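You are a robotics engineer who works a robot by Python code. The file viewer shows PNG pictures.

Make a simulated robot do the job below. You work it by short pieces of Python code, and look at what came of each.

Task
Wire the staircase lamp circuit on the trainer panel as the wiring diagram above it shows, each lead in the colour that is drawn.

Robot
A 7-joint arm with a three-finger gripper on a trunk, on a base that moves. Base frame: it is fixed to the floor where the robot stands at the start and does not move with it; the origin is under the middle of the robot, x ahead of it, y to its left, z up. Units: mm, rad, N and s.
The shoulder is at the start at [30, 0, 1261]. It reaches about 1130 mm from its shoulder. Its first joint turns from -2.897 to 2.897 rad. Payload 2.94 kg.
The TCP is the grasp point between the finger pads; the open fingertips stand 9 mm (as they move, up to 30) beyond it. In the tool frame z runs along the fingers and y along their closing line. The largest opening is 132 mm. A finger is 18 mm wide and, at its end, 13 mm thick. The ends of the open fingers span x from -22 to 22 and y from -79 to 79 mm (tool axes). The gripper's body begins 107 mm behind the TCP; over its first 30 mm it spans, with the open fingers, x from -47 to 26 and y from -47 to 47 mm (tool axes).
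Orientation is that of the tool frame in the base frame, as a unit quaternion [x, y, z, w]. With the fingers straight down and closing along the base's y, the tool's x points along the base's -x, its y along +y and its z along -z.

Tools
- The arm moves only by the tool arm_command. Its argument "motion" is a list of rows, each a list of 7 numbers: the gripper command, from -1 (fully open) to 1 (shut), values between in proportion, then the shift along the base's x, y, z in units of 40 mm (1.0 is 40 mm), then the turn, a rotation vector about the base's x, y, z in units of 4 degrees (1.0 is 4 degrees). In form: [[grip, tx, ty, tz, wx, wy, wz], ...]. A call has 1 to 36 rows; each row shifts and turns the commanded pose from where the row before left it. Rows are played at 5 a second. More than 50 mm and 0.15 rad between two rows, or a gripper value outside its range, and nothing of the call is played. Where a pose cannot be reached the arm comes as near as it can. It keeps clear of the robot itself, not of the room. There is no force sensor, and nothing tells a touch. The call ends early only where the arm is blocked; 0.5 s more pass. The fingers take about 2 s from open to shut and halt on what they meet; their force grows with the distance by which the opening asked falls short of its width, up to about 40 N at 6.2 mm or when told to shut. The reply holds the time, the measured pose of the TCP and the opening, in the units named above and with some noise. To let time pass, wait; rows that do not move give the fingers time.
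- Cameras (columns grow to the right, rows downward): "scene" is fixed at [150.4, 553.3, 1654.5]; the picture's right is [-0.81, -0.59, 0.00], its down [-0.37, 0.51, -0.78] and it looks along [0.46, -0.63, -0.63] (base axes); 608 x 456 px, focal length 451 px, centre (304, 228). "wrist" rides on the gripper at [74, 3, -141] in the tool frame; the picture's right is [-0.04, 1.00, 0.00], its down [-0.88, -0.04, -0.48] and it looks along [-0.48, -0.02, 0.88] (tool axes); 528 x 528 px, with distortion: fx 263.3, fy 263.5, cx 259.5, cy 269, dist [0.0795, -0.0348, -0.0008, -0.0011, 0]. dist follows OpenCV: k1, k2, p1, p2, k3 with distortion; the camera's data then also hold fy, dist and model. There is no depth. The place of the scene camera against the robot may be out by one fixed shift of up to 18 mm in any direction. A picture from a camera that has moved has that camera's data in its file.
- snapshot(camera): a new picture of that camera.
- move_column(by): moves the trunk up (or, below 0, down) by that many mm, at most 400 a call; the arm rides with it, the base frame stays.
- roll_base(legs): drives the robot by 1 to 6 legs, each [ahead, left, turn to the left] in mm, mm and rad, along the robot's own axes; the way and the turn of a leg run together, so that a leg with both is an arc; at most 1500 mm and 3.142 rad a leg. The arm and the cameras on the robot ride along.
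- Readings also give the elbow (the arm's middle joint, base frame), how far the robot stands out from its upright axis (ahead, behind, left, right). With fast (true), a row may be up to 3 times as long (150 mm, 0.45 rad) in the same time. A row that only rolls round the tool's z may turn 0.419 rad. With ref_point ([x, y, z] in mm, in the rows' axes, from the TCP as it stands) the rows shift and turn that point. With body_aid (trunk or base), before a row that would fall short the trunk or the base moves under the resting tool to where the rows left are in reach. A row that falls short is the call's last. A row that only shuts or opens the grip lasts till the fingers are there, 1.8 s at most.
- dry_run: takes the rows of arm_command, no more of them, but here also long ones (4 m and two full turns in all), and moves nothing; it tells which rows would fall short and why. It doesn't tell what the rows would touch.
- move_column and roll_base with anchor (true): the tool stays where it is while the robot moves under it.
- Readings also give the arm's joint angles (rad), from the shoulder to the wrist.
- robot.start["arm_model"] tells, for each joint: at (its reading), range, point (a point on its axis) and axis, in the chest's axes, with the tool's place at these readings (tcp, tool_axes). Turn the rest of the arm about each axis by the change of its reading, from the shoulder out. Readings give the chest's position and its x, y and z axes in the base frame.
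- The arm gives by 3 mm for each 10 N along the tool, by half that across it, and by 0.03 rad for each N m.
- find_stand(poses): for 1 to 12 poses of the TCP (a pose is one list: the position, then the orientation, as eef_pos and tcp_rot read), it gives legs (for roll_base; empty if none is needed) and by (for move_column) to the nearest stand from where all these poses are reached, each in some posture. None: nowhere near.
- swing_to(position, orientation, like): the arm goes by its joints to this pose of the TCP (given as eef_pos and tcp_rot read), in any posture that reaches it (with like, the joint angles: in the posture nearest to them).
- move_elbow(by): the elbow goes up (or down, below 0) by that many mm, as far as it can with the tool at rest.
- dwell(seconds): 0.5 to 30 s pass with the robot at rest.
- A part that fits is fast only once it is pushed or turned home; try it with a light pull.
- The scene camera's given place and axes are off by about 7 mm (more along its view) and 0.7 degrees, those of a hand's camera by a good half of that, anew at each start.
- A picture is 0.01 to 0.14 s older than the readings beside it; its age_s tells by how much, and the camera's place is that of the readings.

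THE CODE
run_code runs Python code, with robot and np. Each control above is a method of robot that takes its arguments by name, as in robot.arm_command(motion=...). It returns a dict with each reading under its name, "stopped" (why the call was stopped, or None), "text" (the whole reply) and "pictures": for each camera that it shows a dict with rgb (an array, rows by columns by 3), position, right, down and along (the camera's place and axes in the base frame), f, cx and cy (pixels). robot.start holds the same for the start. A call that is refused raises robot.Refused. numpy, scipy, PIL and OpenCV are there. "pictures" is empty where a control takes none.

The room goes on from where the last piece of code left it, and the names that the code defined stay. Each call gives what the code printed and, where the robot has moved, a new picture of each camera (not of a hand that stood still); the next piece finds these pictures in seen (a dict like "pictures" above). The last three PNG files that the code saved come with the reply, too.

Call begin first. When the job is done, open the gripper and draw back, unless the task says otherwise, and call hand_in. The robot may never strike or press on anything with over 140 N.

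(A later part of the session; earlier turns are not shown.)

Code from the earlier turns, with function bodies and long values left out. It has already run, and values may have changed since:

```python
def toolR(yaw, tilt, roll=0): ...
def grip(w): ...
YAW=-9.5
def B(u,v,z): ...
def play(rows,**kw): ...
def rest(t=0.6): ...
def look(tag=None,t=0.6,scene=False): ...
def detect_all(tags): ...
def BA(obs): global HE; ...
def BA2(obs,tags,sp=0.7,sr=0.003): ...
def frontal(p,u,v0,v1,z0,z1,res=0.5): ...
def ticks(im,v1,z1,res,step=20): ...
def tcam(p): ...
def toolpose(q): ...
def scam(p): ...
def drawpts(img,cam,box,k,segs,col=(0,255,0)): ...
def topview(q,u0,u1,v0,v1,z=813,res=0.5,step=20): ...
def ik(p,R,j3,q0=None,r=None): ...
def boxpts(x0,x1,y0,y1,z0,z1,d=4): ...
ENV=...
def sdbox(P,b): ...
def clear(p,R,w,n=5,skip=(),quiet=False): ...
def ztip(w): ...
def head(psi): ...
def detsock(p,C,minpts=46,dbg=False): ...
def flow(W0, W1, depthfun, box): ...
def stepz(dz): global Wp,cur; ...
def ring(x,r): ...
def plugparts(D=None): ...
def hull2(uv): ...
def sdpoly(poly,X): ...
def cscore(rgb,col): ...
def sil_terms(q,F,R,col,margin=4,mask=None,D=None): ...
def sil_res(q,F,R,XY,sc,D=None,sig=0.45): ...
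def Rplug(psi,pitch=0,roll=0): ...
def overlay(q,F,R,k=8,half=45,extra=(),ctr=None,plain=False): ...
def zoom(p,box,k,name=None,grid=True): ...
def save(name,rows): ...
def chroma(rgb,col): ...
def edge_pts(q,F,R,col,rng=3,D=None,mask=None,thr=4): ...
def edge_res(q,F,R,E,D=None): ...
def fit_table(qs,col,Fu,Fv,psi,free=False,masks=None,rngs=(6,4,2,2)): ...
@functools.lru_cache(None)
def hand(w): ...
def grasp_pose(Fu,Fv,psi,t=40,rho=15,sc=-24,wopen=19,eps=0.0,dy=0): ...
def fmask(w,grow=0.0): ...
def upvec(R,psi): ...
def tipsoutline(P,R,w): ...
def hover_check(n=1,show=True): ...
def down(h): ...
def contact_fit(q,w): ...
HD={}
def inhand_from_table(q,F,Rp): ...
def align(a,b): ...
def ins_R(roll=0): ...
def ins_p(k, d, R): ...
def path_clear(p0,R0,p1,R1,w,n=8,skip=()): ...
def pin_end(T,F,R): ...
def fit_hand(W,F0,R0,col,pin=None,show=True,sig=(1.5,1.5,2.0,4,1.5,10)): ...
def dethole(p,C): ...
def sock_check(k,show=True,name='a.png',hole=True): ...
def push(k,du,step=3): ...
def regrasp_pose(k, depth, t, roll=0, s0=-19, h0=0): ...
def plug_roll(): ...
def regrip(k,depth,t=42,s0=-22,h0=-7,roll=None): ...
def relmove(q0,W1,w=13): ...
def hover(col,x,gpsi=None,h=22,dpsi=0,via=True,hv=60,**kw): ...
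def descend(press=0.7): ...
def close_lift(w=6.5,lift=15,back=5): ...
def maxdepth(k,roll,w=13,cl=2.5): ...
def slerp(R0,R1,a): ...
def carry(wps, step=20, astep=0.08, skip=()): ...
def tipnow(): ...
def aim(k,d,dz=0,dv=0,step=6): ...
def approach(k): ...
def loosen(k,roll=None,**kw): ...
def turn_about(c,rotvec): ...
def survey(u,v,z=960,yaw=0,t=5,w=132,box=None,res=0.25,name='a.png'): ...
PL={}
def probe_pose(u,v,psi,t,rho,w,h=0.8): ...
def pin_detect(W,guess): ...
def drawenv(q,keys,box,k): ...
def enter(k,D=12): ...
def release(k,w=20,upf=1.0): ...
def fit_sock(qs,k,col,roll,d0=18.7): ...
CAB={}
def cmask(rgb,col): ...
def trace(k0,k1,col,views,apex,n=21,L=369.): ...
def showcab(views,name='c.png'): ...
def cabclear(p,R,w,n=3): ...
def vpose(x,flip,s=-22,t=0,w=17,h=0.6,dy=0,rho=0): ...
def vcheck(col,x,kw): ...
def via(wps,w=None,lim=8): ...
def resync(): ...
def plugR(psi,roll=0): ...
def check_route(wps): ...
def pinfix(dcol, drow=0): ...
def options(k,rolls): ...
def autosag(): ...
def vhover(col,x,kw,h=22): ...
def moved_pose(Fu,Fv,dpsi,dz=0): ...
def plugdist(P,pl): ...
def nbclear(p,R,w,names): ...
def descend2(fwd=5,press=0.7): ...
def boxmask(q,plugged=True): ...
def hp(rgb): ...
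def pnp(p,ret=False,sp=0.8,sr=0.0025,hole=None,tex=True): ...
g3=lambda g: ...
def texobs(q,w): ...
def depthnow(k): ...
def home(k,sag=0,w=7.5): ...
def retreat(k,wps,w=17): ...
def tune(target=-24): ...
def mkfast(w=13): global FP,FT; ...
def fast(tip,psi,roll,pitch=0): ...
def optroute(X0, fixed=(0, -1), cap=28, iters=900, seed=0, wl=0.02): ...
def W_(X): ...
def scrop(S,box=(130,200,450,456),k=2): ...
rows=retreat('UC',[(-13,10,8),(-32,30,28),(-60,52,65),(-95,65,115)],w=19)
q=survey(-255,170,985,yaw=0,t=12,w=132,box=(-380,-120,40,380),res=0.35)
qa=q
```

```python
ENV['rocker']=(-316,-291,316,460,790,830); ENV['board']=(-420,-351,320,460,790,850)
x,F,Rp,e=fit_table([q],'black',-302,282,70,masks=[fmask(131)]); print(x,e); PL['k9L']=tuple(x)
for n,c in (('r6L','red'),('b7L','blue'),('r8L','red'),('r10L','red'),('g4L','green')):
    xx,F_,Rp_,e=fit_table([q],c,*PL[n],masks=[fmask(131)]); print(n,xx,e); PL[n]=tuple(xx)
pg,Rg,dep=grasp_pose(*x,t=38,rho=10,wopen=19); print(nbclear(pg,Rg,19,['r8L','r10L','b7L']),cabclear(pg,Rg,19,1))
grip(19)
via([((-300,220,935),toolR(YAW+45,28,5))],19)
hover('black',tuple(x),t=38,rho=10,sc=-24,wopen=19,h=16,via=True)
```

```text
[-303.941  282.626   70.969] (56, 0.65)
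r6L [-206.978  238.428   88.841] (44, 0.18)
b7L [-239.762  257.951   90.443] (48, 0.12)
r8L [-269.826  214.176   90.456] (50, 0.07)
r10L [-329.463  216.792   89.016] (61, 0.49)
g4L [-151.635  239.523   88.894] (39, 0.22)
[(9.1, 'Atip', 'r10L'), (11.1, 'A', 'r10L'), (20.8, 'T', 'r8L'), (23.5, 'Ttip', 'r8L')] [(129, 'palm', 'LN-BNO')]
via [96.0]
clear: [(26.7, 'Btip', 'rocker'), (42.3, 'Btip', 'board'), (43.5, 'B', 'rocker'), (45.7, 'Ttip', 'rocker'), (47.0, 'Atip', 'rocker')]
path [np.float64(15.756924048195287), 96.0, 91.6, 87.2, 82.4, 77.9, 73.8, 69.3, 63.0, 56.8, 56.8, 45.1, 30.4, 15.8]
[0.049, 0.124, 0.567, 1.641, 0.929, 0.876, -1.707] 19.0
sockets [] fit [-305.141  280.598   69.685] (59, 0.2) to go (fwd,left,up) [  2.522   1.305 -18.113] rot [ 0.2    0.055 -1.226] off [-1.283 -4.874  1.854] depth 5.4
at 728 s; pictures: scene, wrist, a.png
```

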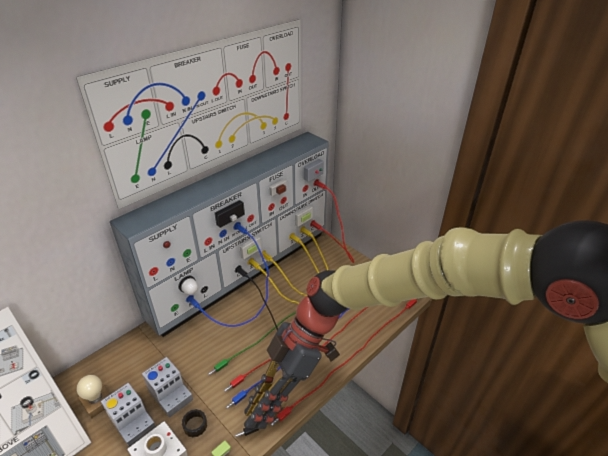

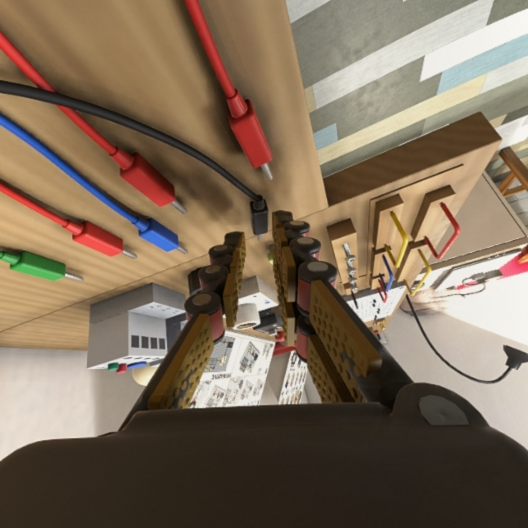

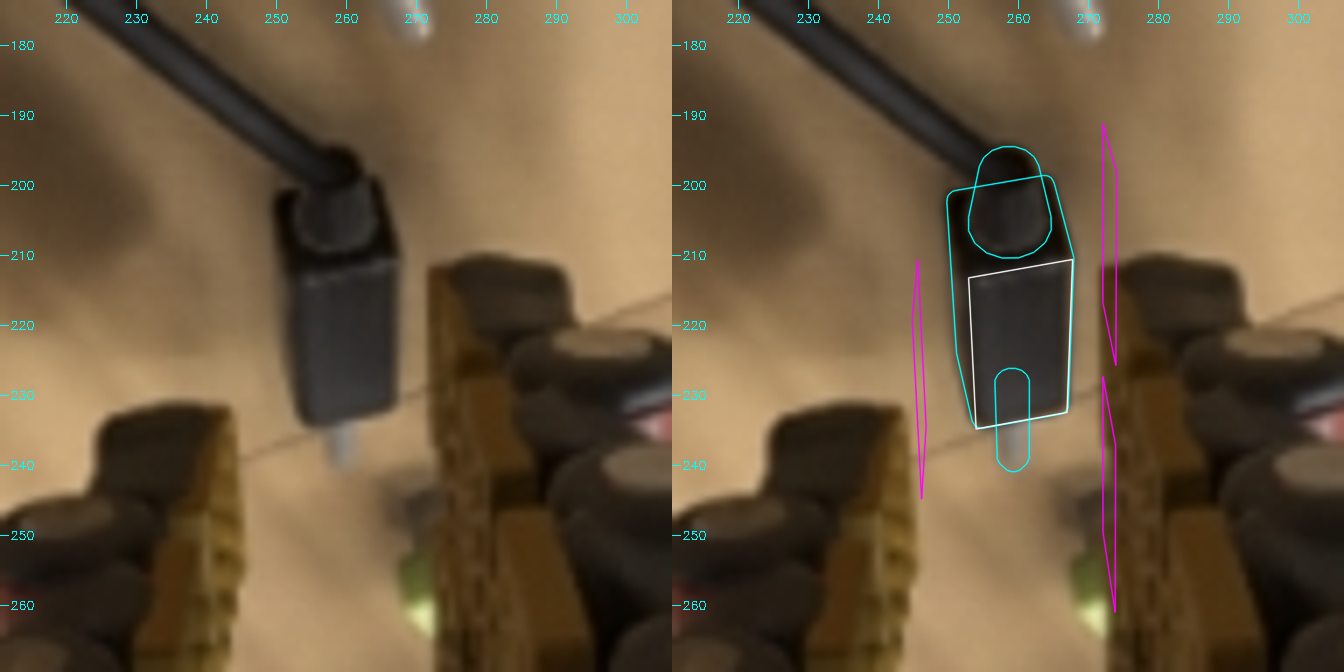

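```python
descend()
```

```text
sockets [] fit [-304.614  278.983   70.007] (61, 0.11) to go (fwd,left,up) [-1.573 -0.382 -6.308] rot [0.239 0.013 0.308] off [-0.661 -4.814  0.255] depth 5.4
sockets [] fit [-304.696  279.962   69.925] (60, 0.14) to go (fwd,left,up) [-0.48  -0.636  0.199] rot [ 0.073 -0.118  0.289] off [-1.265 -3.983  1.691] depth 5.4
low was -0.1 fit [-304.658  280.084   69.907] (60, 0.14) sc -23.7 thumb corner above axis 0.6
w 19.3
at 731 s; pictures: scene, wrist, a.png
```

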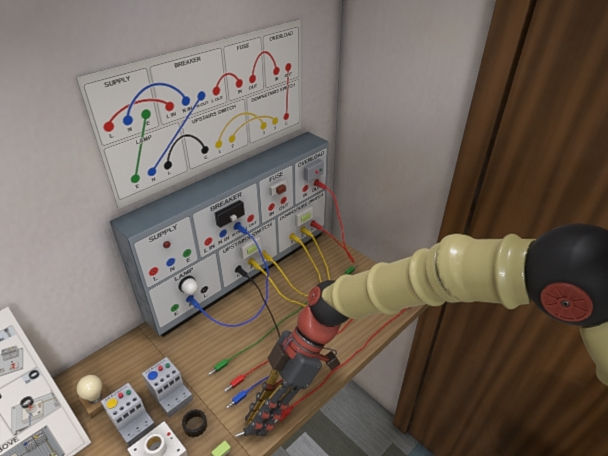

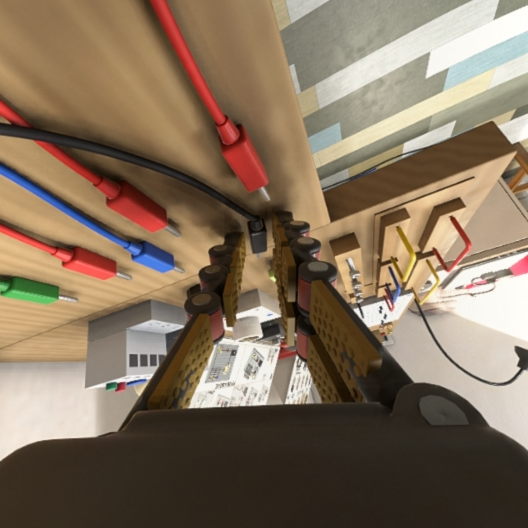

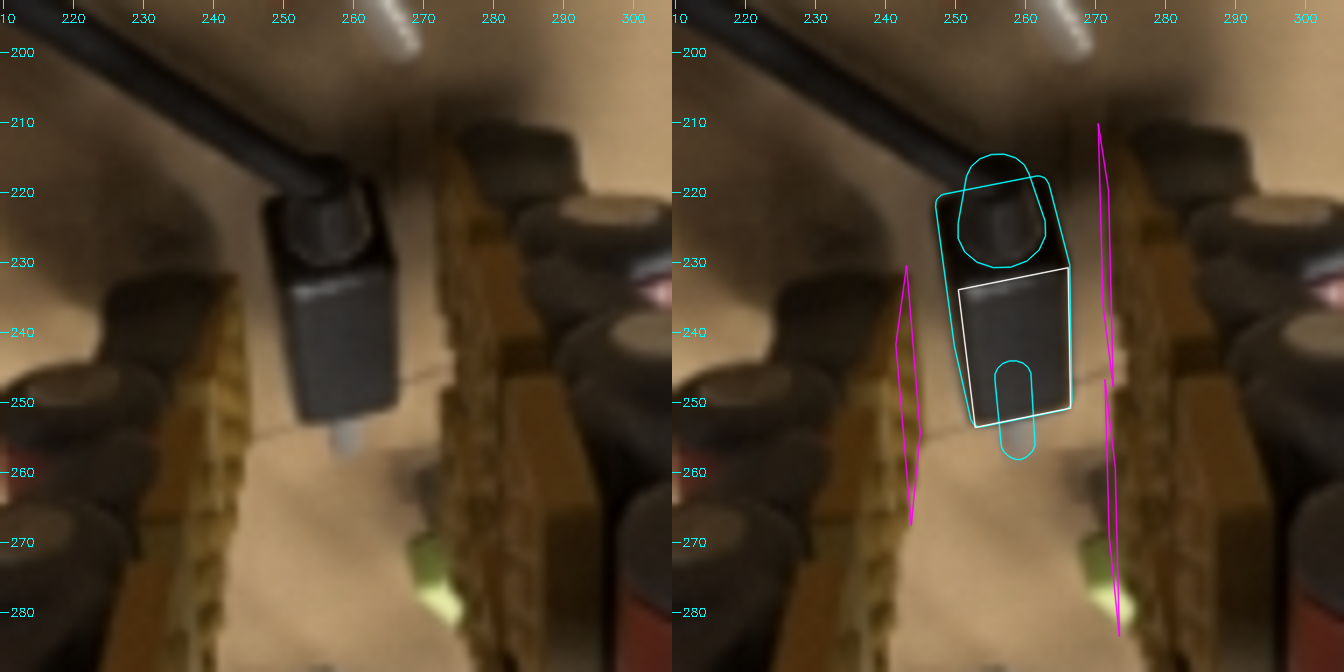

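```python
close_lift(lift=15,back=0)
S2=scam(look(scene=True)['S'])
trace('LN','BNO','blue',[qa,S2],(-160,110,865)); showcab([qa,S2])
options('LL',[-30,-20,-10,0,10,20,30]); print(tipnow())
```

```text
w 13.0 13.0
pin seen at [257.846 257.913] 0.26
in hand: change [ 0.091 -0.895  0.105 -0.47   0.193  4.213] 59 0.39 tip [-23.912  -1.187  53.026] end px [257.936 257.911] tilt 38.0 yaw -0.5
LN BNO [[-38, 192, 876], [-73, 187, 865], [-100, 169, 850], [-118, 138, 842], [-126, 102, 846], [-125, 71, 862], [-116, 54, 893], [-108, 44, 928], [-94, 41, 961], [-71, 40, 990], [-38, 40, 1006]]
-30 4.6 [(9, 'A', 'LN-BNO'), (12, 'B', 'LN-BNO')] [(10, 'Atip', 'LN-BNO')]
-20 1.4 [(12, 'A', 'LN-BNO'), (17, 'Atip', 'LN-BNO')] [(12, 'Atip', 'LN-BNO')]
-10 -1.5 [(16, 'A', 'LN-BNO'), (19, 'Atip', 'LN-BNO')] [(14, 'Atip', 'LN-BNO')]
0 -0.4 [(19, 'Atip', 'LN-BNO'), (21, 'A', 'LN-BNO')] [(17, 'Atip', 'LN-BNO')]
10 15.1 [(19, 'Atip', 'LN-BNO'), (25, 'A', 'LN-BNO')] [(20, 'Atip', 'LN-BNO')]
20 15.1 [(18, 'Atip', 'LN-BNO'), (24, 'palm', 'LN-BNO')] [(22, 'Atip', 'LN-BNO')]
30 15.1 [(4, 'palm', 'LN-BNO'), (14, 'T', 'LN-BNO')] [(24, 'Atip', 'LN-BNO')]
[-296.368  301.507  820.181]
at 734 s; pictures: scene, wrist, b.png, c.png
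```

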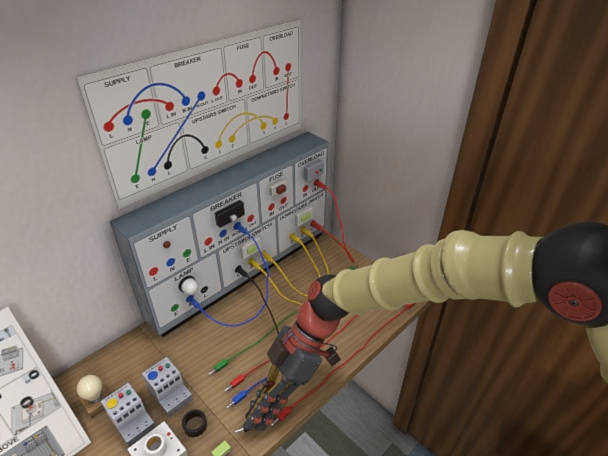

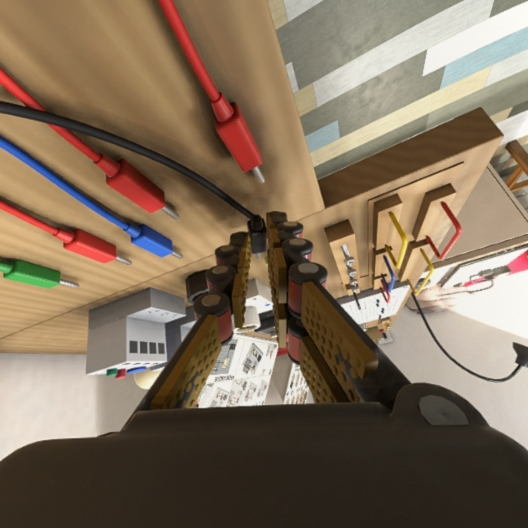

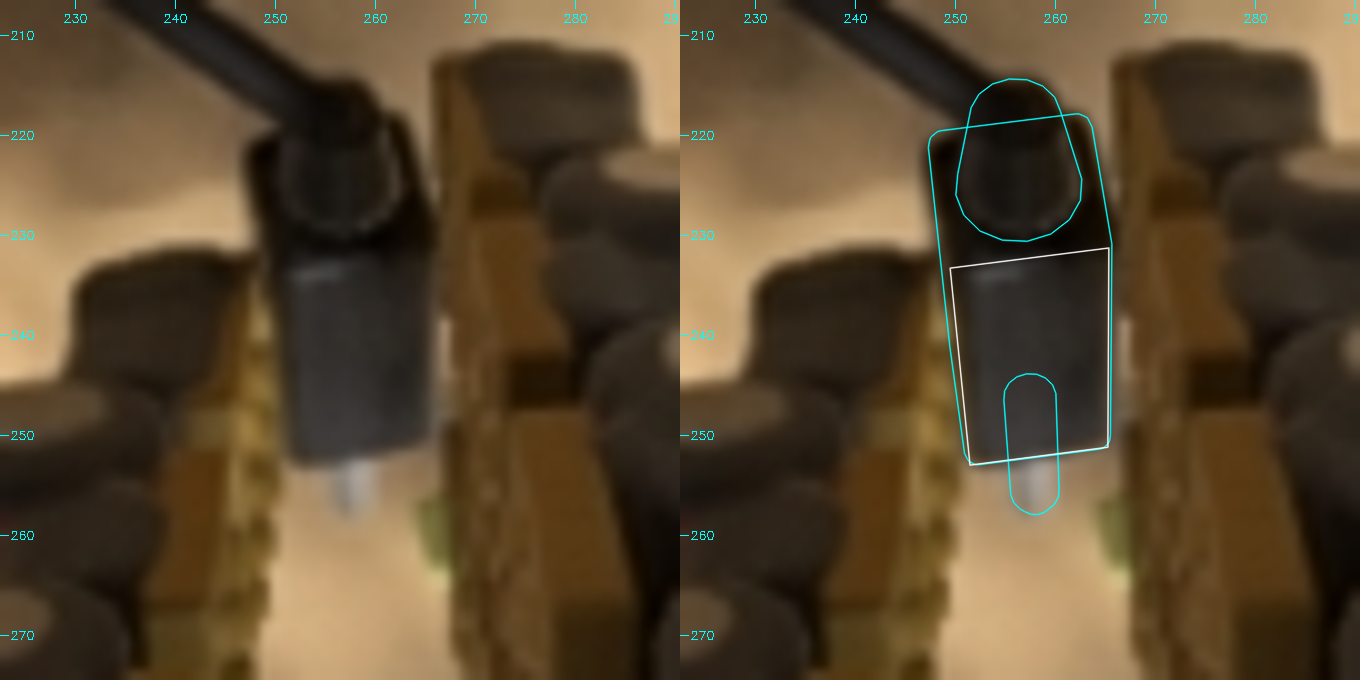

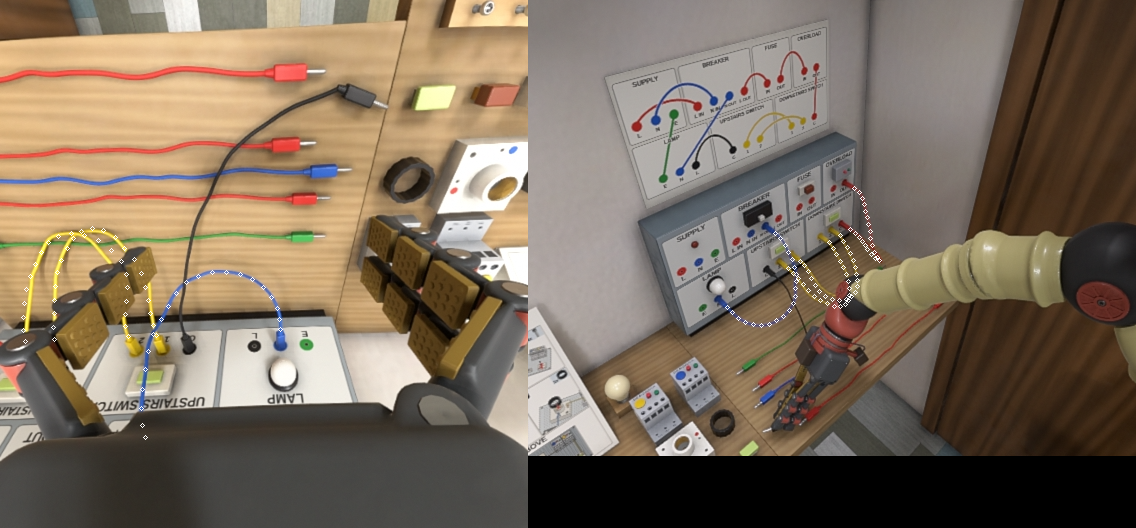

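```python
CAB['old']=np.array([B(*p) for p in [[-38, 192, 876], [-75, 191, 871], [-110, 181, 864], [-138, 156, 861], [-156, 125, 869], [-162, 97, 890], [-152, 75, 918], [-132, 57, 945], [-104, 47, 970], [-73, 41, 992], [-38, 40, 1006]]])
wps=[((-285,285,855),plugR(62,10)),((-250,235,895),plugR(42,12)),((-190,185,915),plugR(20,14)),((-125,158,912),plugR(6,16)),((-70,152,892),plugR(1,17)),((-28,151.7,875.8),ins_R(17))]
check_route(wps)
carry(wps[:4],step=15); W1=look(scene=True); S1=W1['S']
carry(wps[4:],step=12)
HD['k']='LL'; sock_check('LL')
save('c.png',[[scrop(S1),np.ascontiguousarray(W1['rgb'][:512])]])
```

```text
(-285, 285, 855) 13.3 (136, 'palm', 'old')
(-250, 235, 895) 48.2 (131, 'T', 'old')
(-190, 185, 915) 88.5 (79, 'Ttip', 'old')
(-125, 158, 912) 106.1 (38, 'Ttip', 'old')
(-70, 152, 892) 53.9 (26, 'Atip', 'old')
(-28, 151.7, 875.8) 25.2 (17, 'Atip', 'LN-BNO')
path [13.3, 48.2, 88.5, 106.1]
[0.068, 0.112, 0.356, 1.721, 0.719, 0.354, -0.529] 12.3
path [53.9, 25.2]
[0.063, 0.363, 0.288, 1.522, 0.592, 0.312, -0.305] 12.3
SL,LE,LL,tex11(0.08) | tip-socket [-26.96  -2.27  -0.31] axis [-0.1 -0.3] tip off [ 1.  -2.2 -0.3] w 12.3
at 743 s; pictures: scene, wrist, a.png, c.png
```

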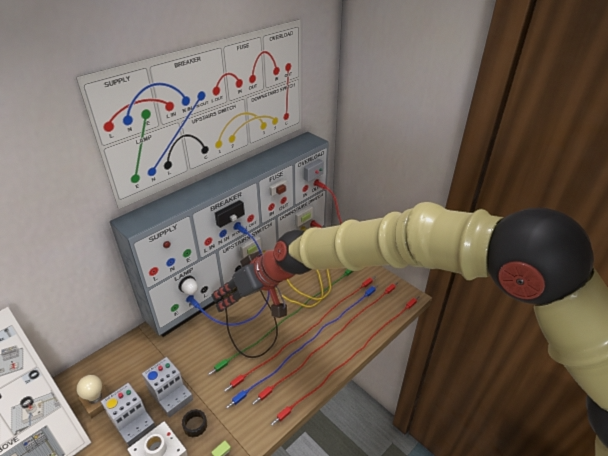

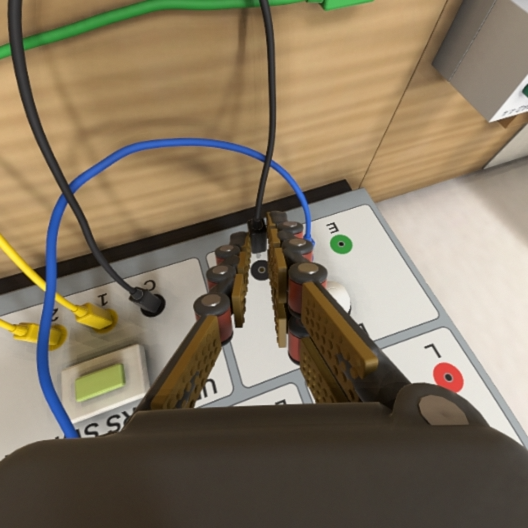

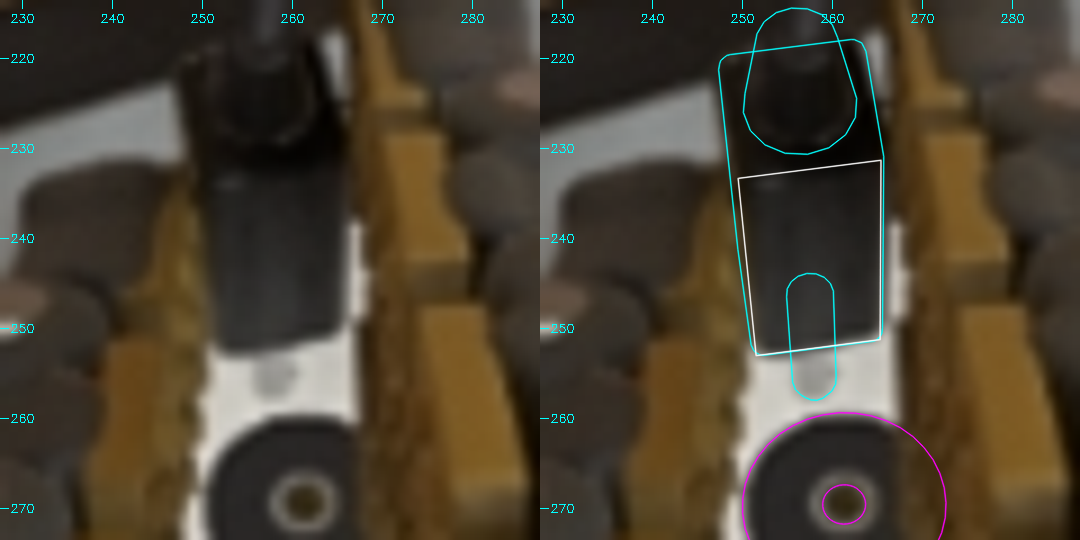

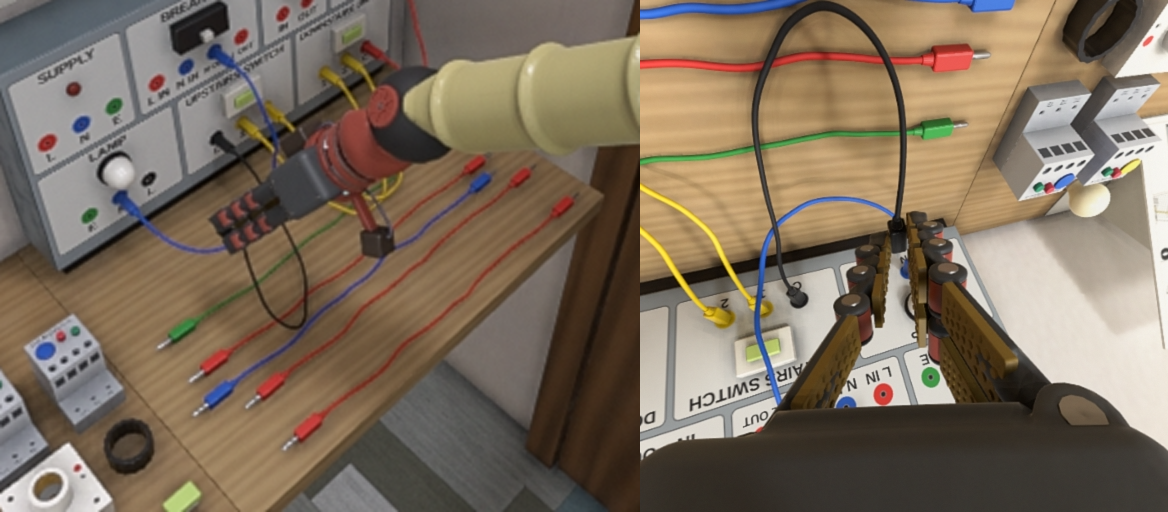

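```python
for ro in (17,22,26):
    R=ins_R(ro); print(ro,end=' '); clear(ins_p('LL',12,R),R,18,3)
for ro in (12,17,22):
    p,R=regrasp_pose('LL',18.7,42,ro,-22,-7); print('regrip',ro,end=' '); clear(p,R,11,3); 
    p,R=regrasp_pose('LL',11.3,42,ro,-22,-7); clear(p,R,18,3); print(cabclear(p,R,18,2))
```

```text
17 clear: [(5.4, 'Btip', 'panel'), (7.7, 'B', 'bulb'), (8.9, 'Atip', 'LN')]
22 clear: [(5.4, 'Btip', 'panel'), (8.9, 'Atip', 'LN'), (11.3, 'B', 'bulb')]
26 clear: [(5.4, 'Btip', 'panel'), (9.0, 'Atip', 'LN'), (14.1, 'Btip', 'ring')]
regrip 12 clear: [(5.7, 'Btip', 'panel'), (10.3, 'B', 'bulb'), (12.3, 'Atip', 'LN')]
clear: [(8.7, 'B', 'bulb'), (8.8, 'Atip', 'LN'), (10.4, 'Btip', 'LN')]
[(13, 'A', 'LN-BNO'), (13, 'A', 'old')]
regrip 17 clear: [(5.7, 'Btip', 'panel'), (11.0, 'Atip', 'LN'), (12.3, 'B', 'bulb')]
clear: [(7.5, 'Atip', 'LN'), (10.1, 'B', 'bulb'), (10.5, 'Btip', 'LN')]
[(14, 'A', 'LN-BNO'), (14, 'A', 'old')]
regrip 22 clear: [(5.7, 'Btip', 'panel'), (9.5, 'Atip', 'LN'), (14.2, 'Btip', 'LN')]
clear: [(6.0, 'Atip', 'LN'), (10.7, 'Btip', 'LN'), (12.1, 'B', 'bulb')]
[(11, 'palm', 'old'), (13, 'Atip', 'LN-BNO')]
at 743 s; pictures: none, as the robot has not moved
```

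```python
carry([((-28,151.7,875.8),ins_R(21))],step=10); sock_check('LL',show=False); approach('LL')
```

```text
path [25.2]
[0.087, 0.339, 0.349, 1.494, 0.796, 0.34, -0.476] 12.3
SL,LE,tex11(0.08) | tip-socket [-27.09  -2.8   -0.05] axis [-0.2 -0.2] tip off [ 0.9 -2.8 -0.1] w 12.3
SL,LE,LL,tex13(0.11) | tip-socket [-12.93   0.79   0.51] axis [-0.2 -0.2] tip off [ 1.  -2.   0.4] w 12.3
SL,LE,LL,tex16(0.08) | tip-socket [-8.23 -0.53 -0.14] axis [-0.1 -0.3] tip off [ 0.8 -2.5  0.3] w 12.3
SL,LE,tex15(0.09) | tip-socket [-7.41  0.35 -0.01] axis [-0.2 -0.2] tip off [ 0.8 -2.2  0.3] w 12.3
SL,LE,tex20(0.10) | tip-socket [-3.32 -0.29  0.2 ] axis [-0.2 -0.2] tip off [ 0.5 -2.4  0.5] w 12.3
at 749 s; pictures: scene, wrist, a.png
```

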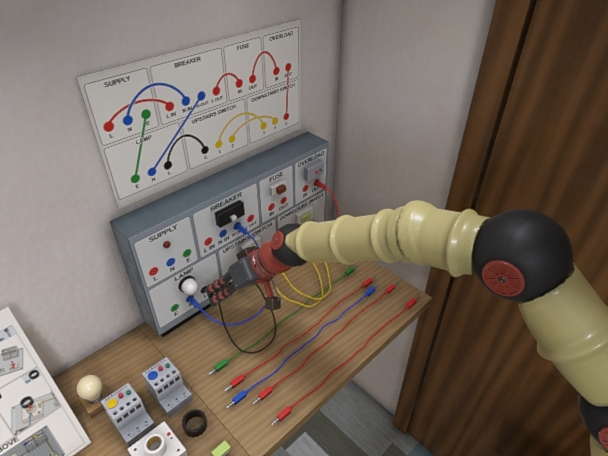

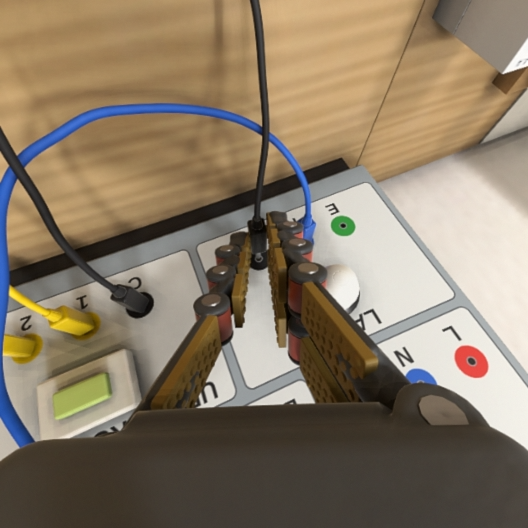

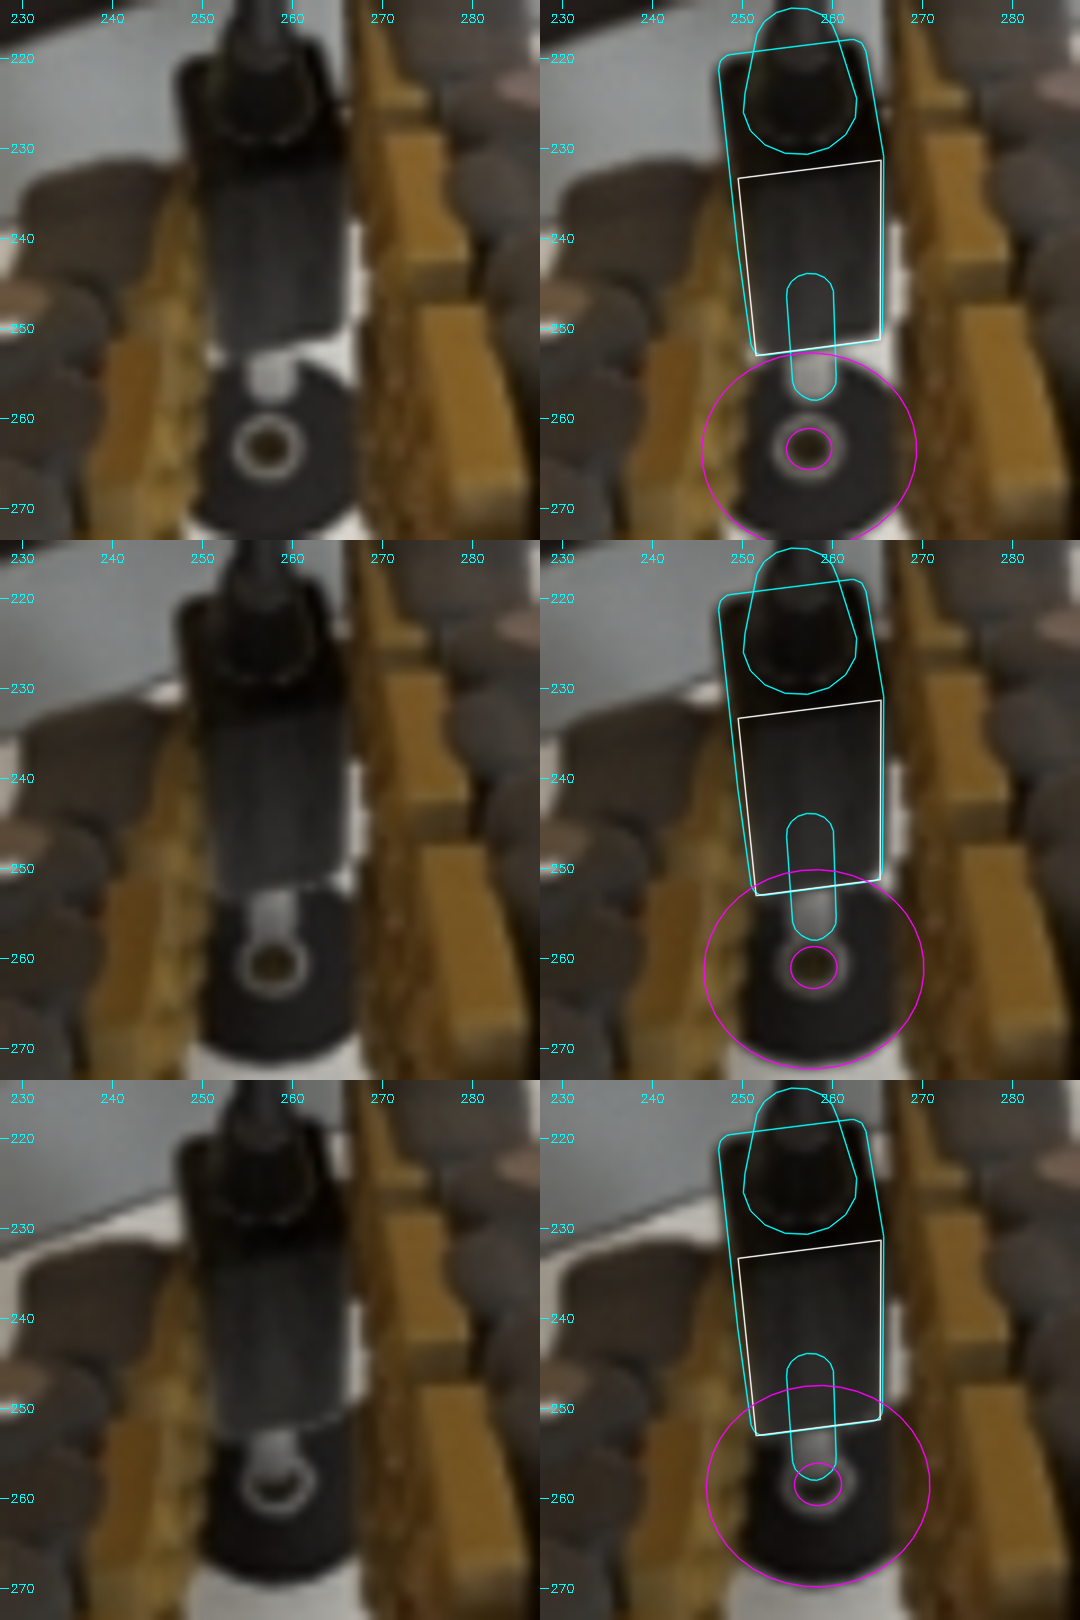

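```python
pinfix(-0.15,0.3); ok=enter('LL',12); print(ok,HD['e'],plug_roll())
if HD['e'][0]>10.3: loosen('LL',roll=16)
```

```text
SL,LE,tex19(0.09) | tip-socket [ 1.21 -0.1  -0.08] axis [-0.2 -0.2] tip off [ 0.7 -2.5  0.4] w 12.3
SL,LE,tex18(0.12) | tip-socket [ 4.2  -0.01  0.01] axis [-0.2 -0.2] tip off [ 0.2 -2.4  0.5] w 12.3
SL,LE,tex16(0.11) | tip-socket [ 6.72  0.39 -0.79] axis [ 0.1 -0.5] tip off [-0.8 -2.  -0.3] w 12.3
SL,LE,tex20(0.12) | tip-socket [10.57  0.37 -0.82] axis [ 0.1 -0.5] tip off [-0.4 -2.1 -0.3] w 12.3
SL,LE,tex17(0.10) | tip-socket [11.16  0.4  -0.83] axis [ 0.1 -0.6] tip off [-1.2 -2.  -0.4] w 12.3
True [11.158  0.398 -0.831] 15.147777185870511
SL,LE,tex19(0.09) | tip-socket [11.39  0.4  -0.62] axis [-0.  -0.6] tip off [ 0.8 -2.  -0.1] w 17.9
roll 16 clear: [(5.7, 'Btip', 'panel'), (11.3, 'Atip', 'LN'), (11.8, 'B', 'bulb'), (13.7, 'A', 'LN')]
SL,LE,tex11(0.07) | tip-socket [10.89 -0.02  0.22] axis [0.1 0.3] tip off [ 0.6 -2.   0. ] w 17.9
at 760 s; pictures: scene, wrist, b.png, a.png
```

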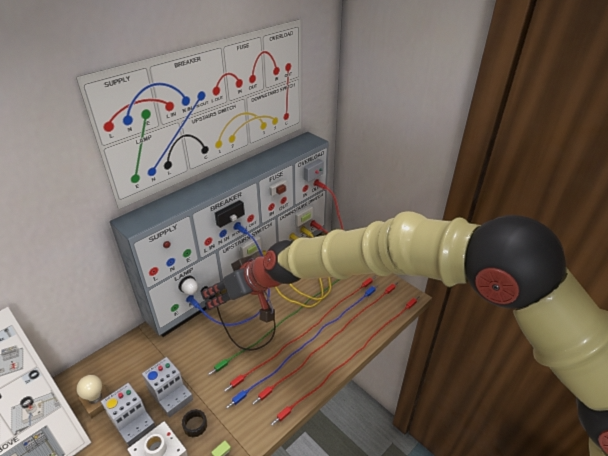

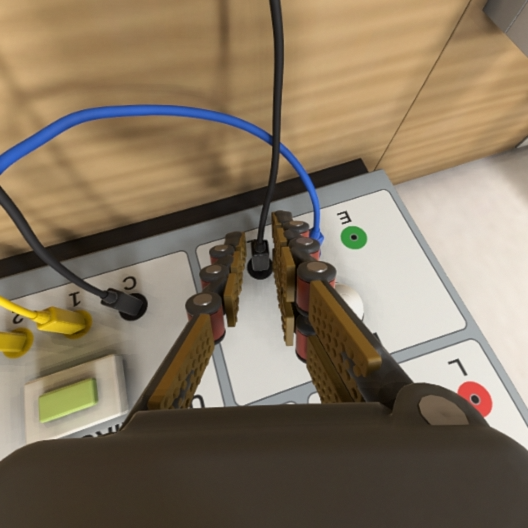

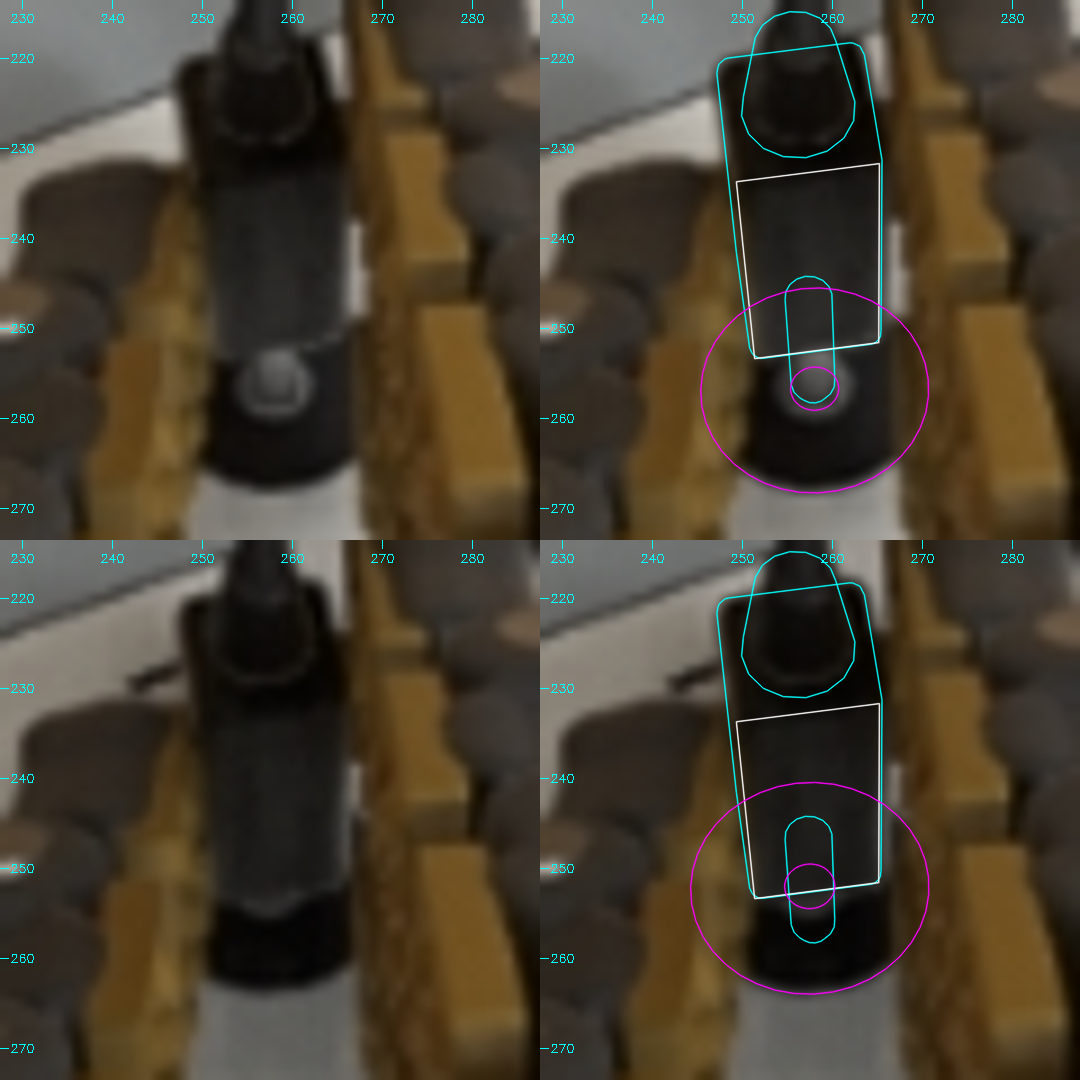

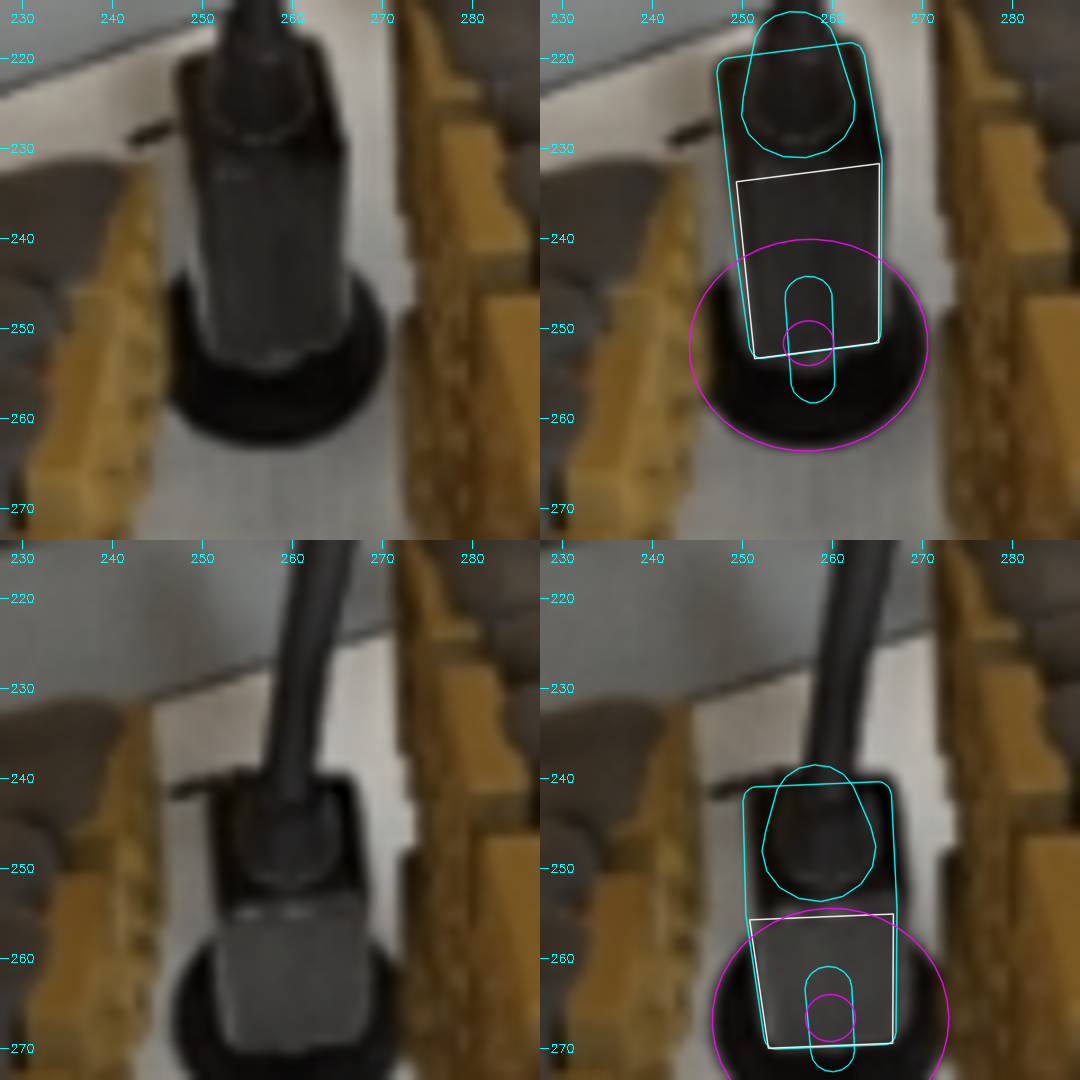

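```python
print(home('LL',sag=1))
rows=retreat('LL',[(-14,-3,11),(-40,-8,40),(-75,-8,90)],w=19)
```

```text
LE,tex10(0.09) | tip-socket [11.11  0.31 -0.7 ] axis [ 0.3 -0.6] tip off [ 0.9 -1.8 -0.5] w 12.1
SL,LE,tex10(0.13) | tip-socket [18.3   0.55 -0.99] axis [ 0.6 -1.1] tip off [-6.  -1.5 -0.8] w 12.1
push log (asked, moved) [(3.0, 0.8), (6.0, 2.5), (8.0, 5.6), (10.0, 6.9), (12.0, 7.2), (14.0, 7.2)] depth 11.1 -> 18.3 pull moved -0.09 after 0.08 ['LE', 'tex10(0.08)']
True
(-14, -3, 11) 7.2 (14, 'Atip', 'LN-BNO')
(-40, -8, 40) 12.4 (19, 'Atip', 'LN-BNO')
(-75, -8, 90) 23.4 (49, 'T', 'old')
at 773 s; pictures: scene, wrist, b.png
```

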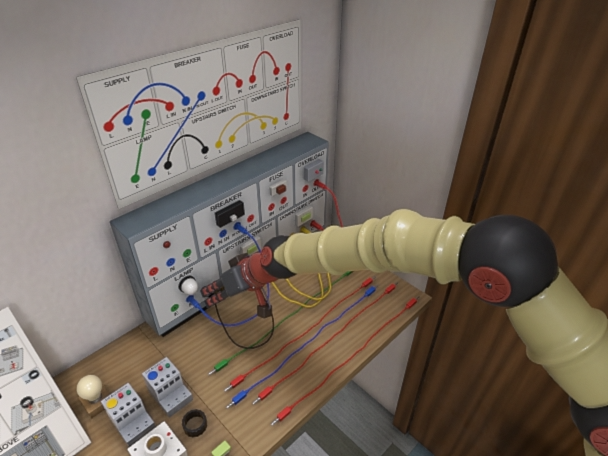

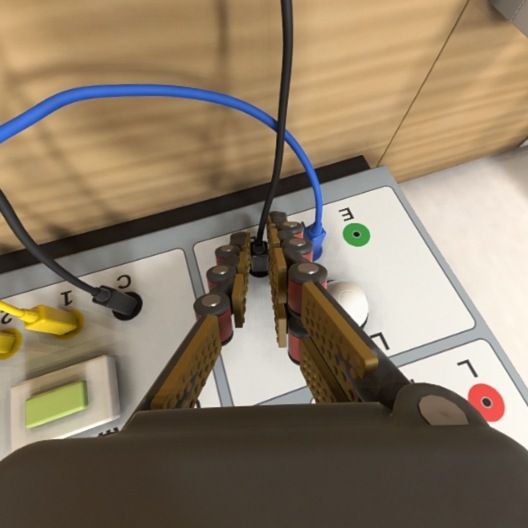

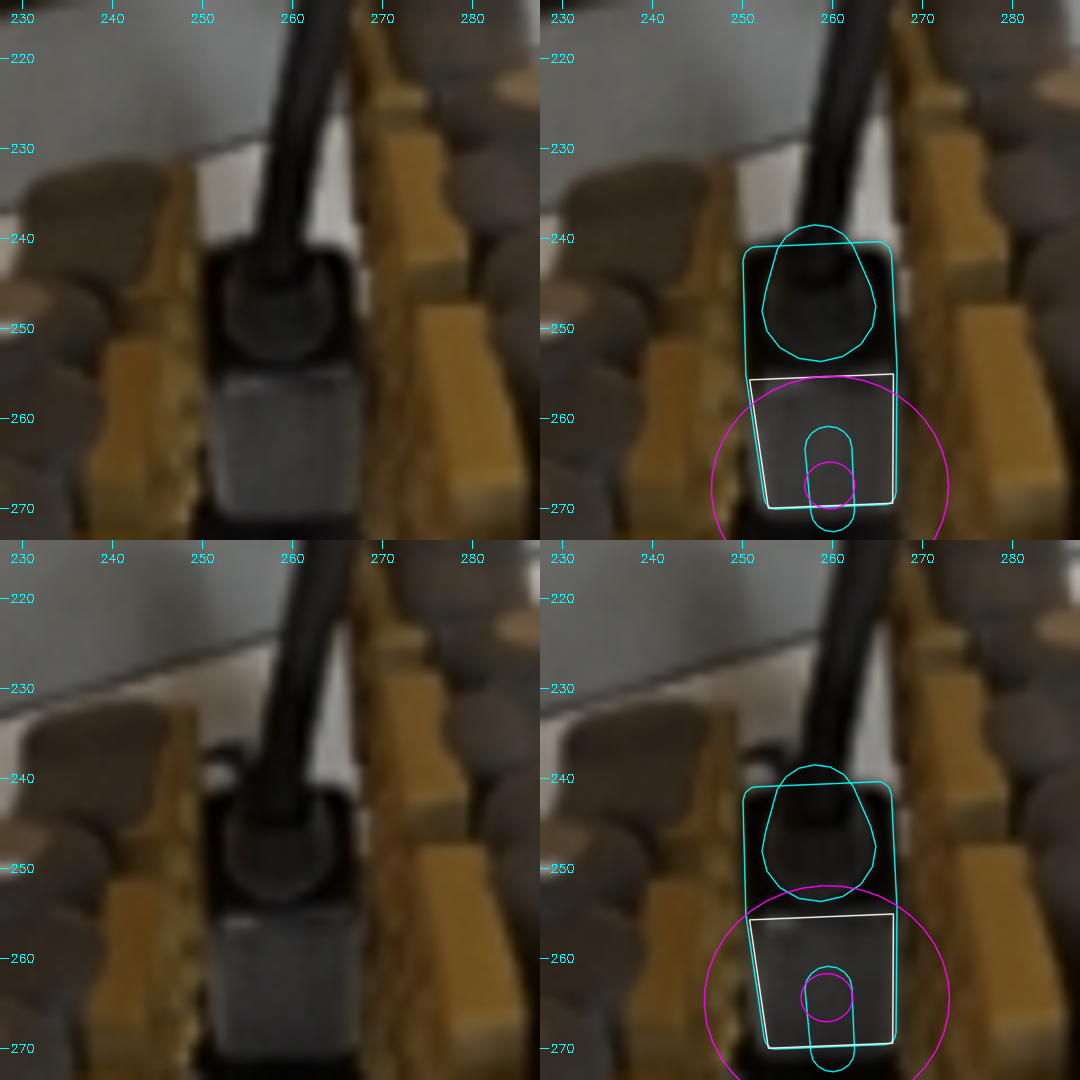

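```python
grip(19); play(rows); del CAB['old']
via([((-215,120,1005),toolR(YAW,22,5))],19)
qa=survey(-225,110,1000,yaw=0,t=16,w=132,box=(-300,-20,-60,300),res=0.4); Sa=scam(qa['S'])
qb=survey(-235,-110,1000,yaw=0,t=16,w=132); Sb=scam(qb['S'])
trace('LL','UC','black',[qa,qb,Sb],(-190,115,840)); trace('LN','BNO','blue',[qa,qb,Sb],(-125,100,850)); trace('DC','OO','red',[qb,Sa],(-176,-172,875)) if False else None
showcab([qa,qb,Sb])
```

```text
via [65.7]
['LE', 'tex21(0.07)']
['tex12(0.04)']
LL UC [[-38, 152, 876], [-70, 164, 864], [-103, 174, 847], [-137, 177, 831], [-166, 158, 819], [-181, 124, 819], [-173, 91, 831], [-145, 71, 848], [-111, 61, 861], [-75, 53, 871], [-38, 52, 876]]
LN BNO [[-38, 192, 876], [-72, 187, 863], [-97, 167, 847], [-112, 134, 839], [-122, 99, 842], [-123, 67, 859], [-112, 46, 887], [-98, 35, 920], [-86, 36, 955], [-69, 38, 987], [-38, 40, 1006]]
at 785 s; pictures: scene, wrist, a.png, c.png
```

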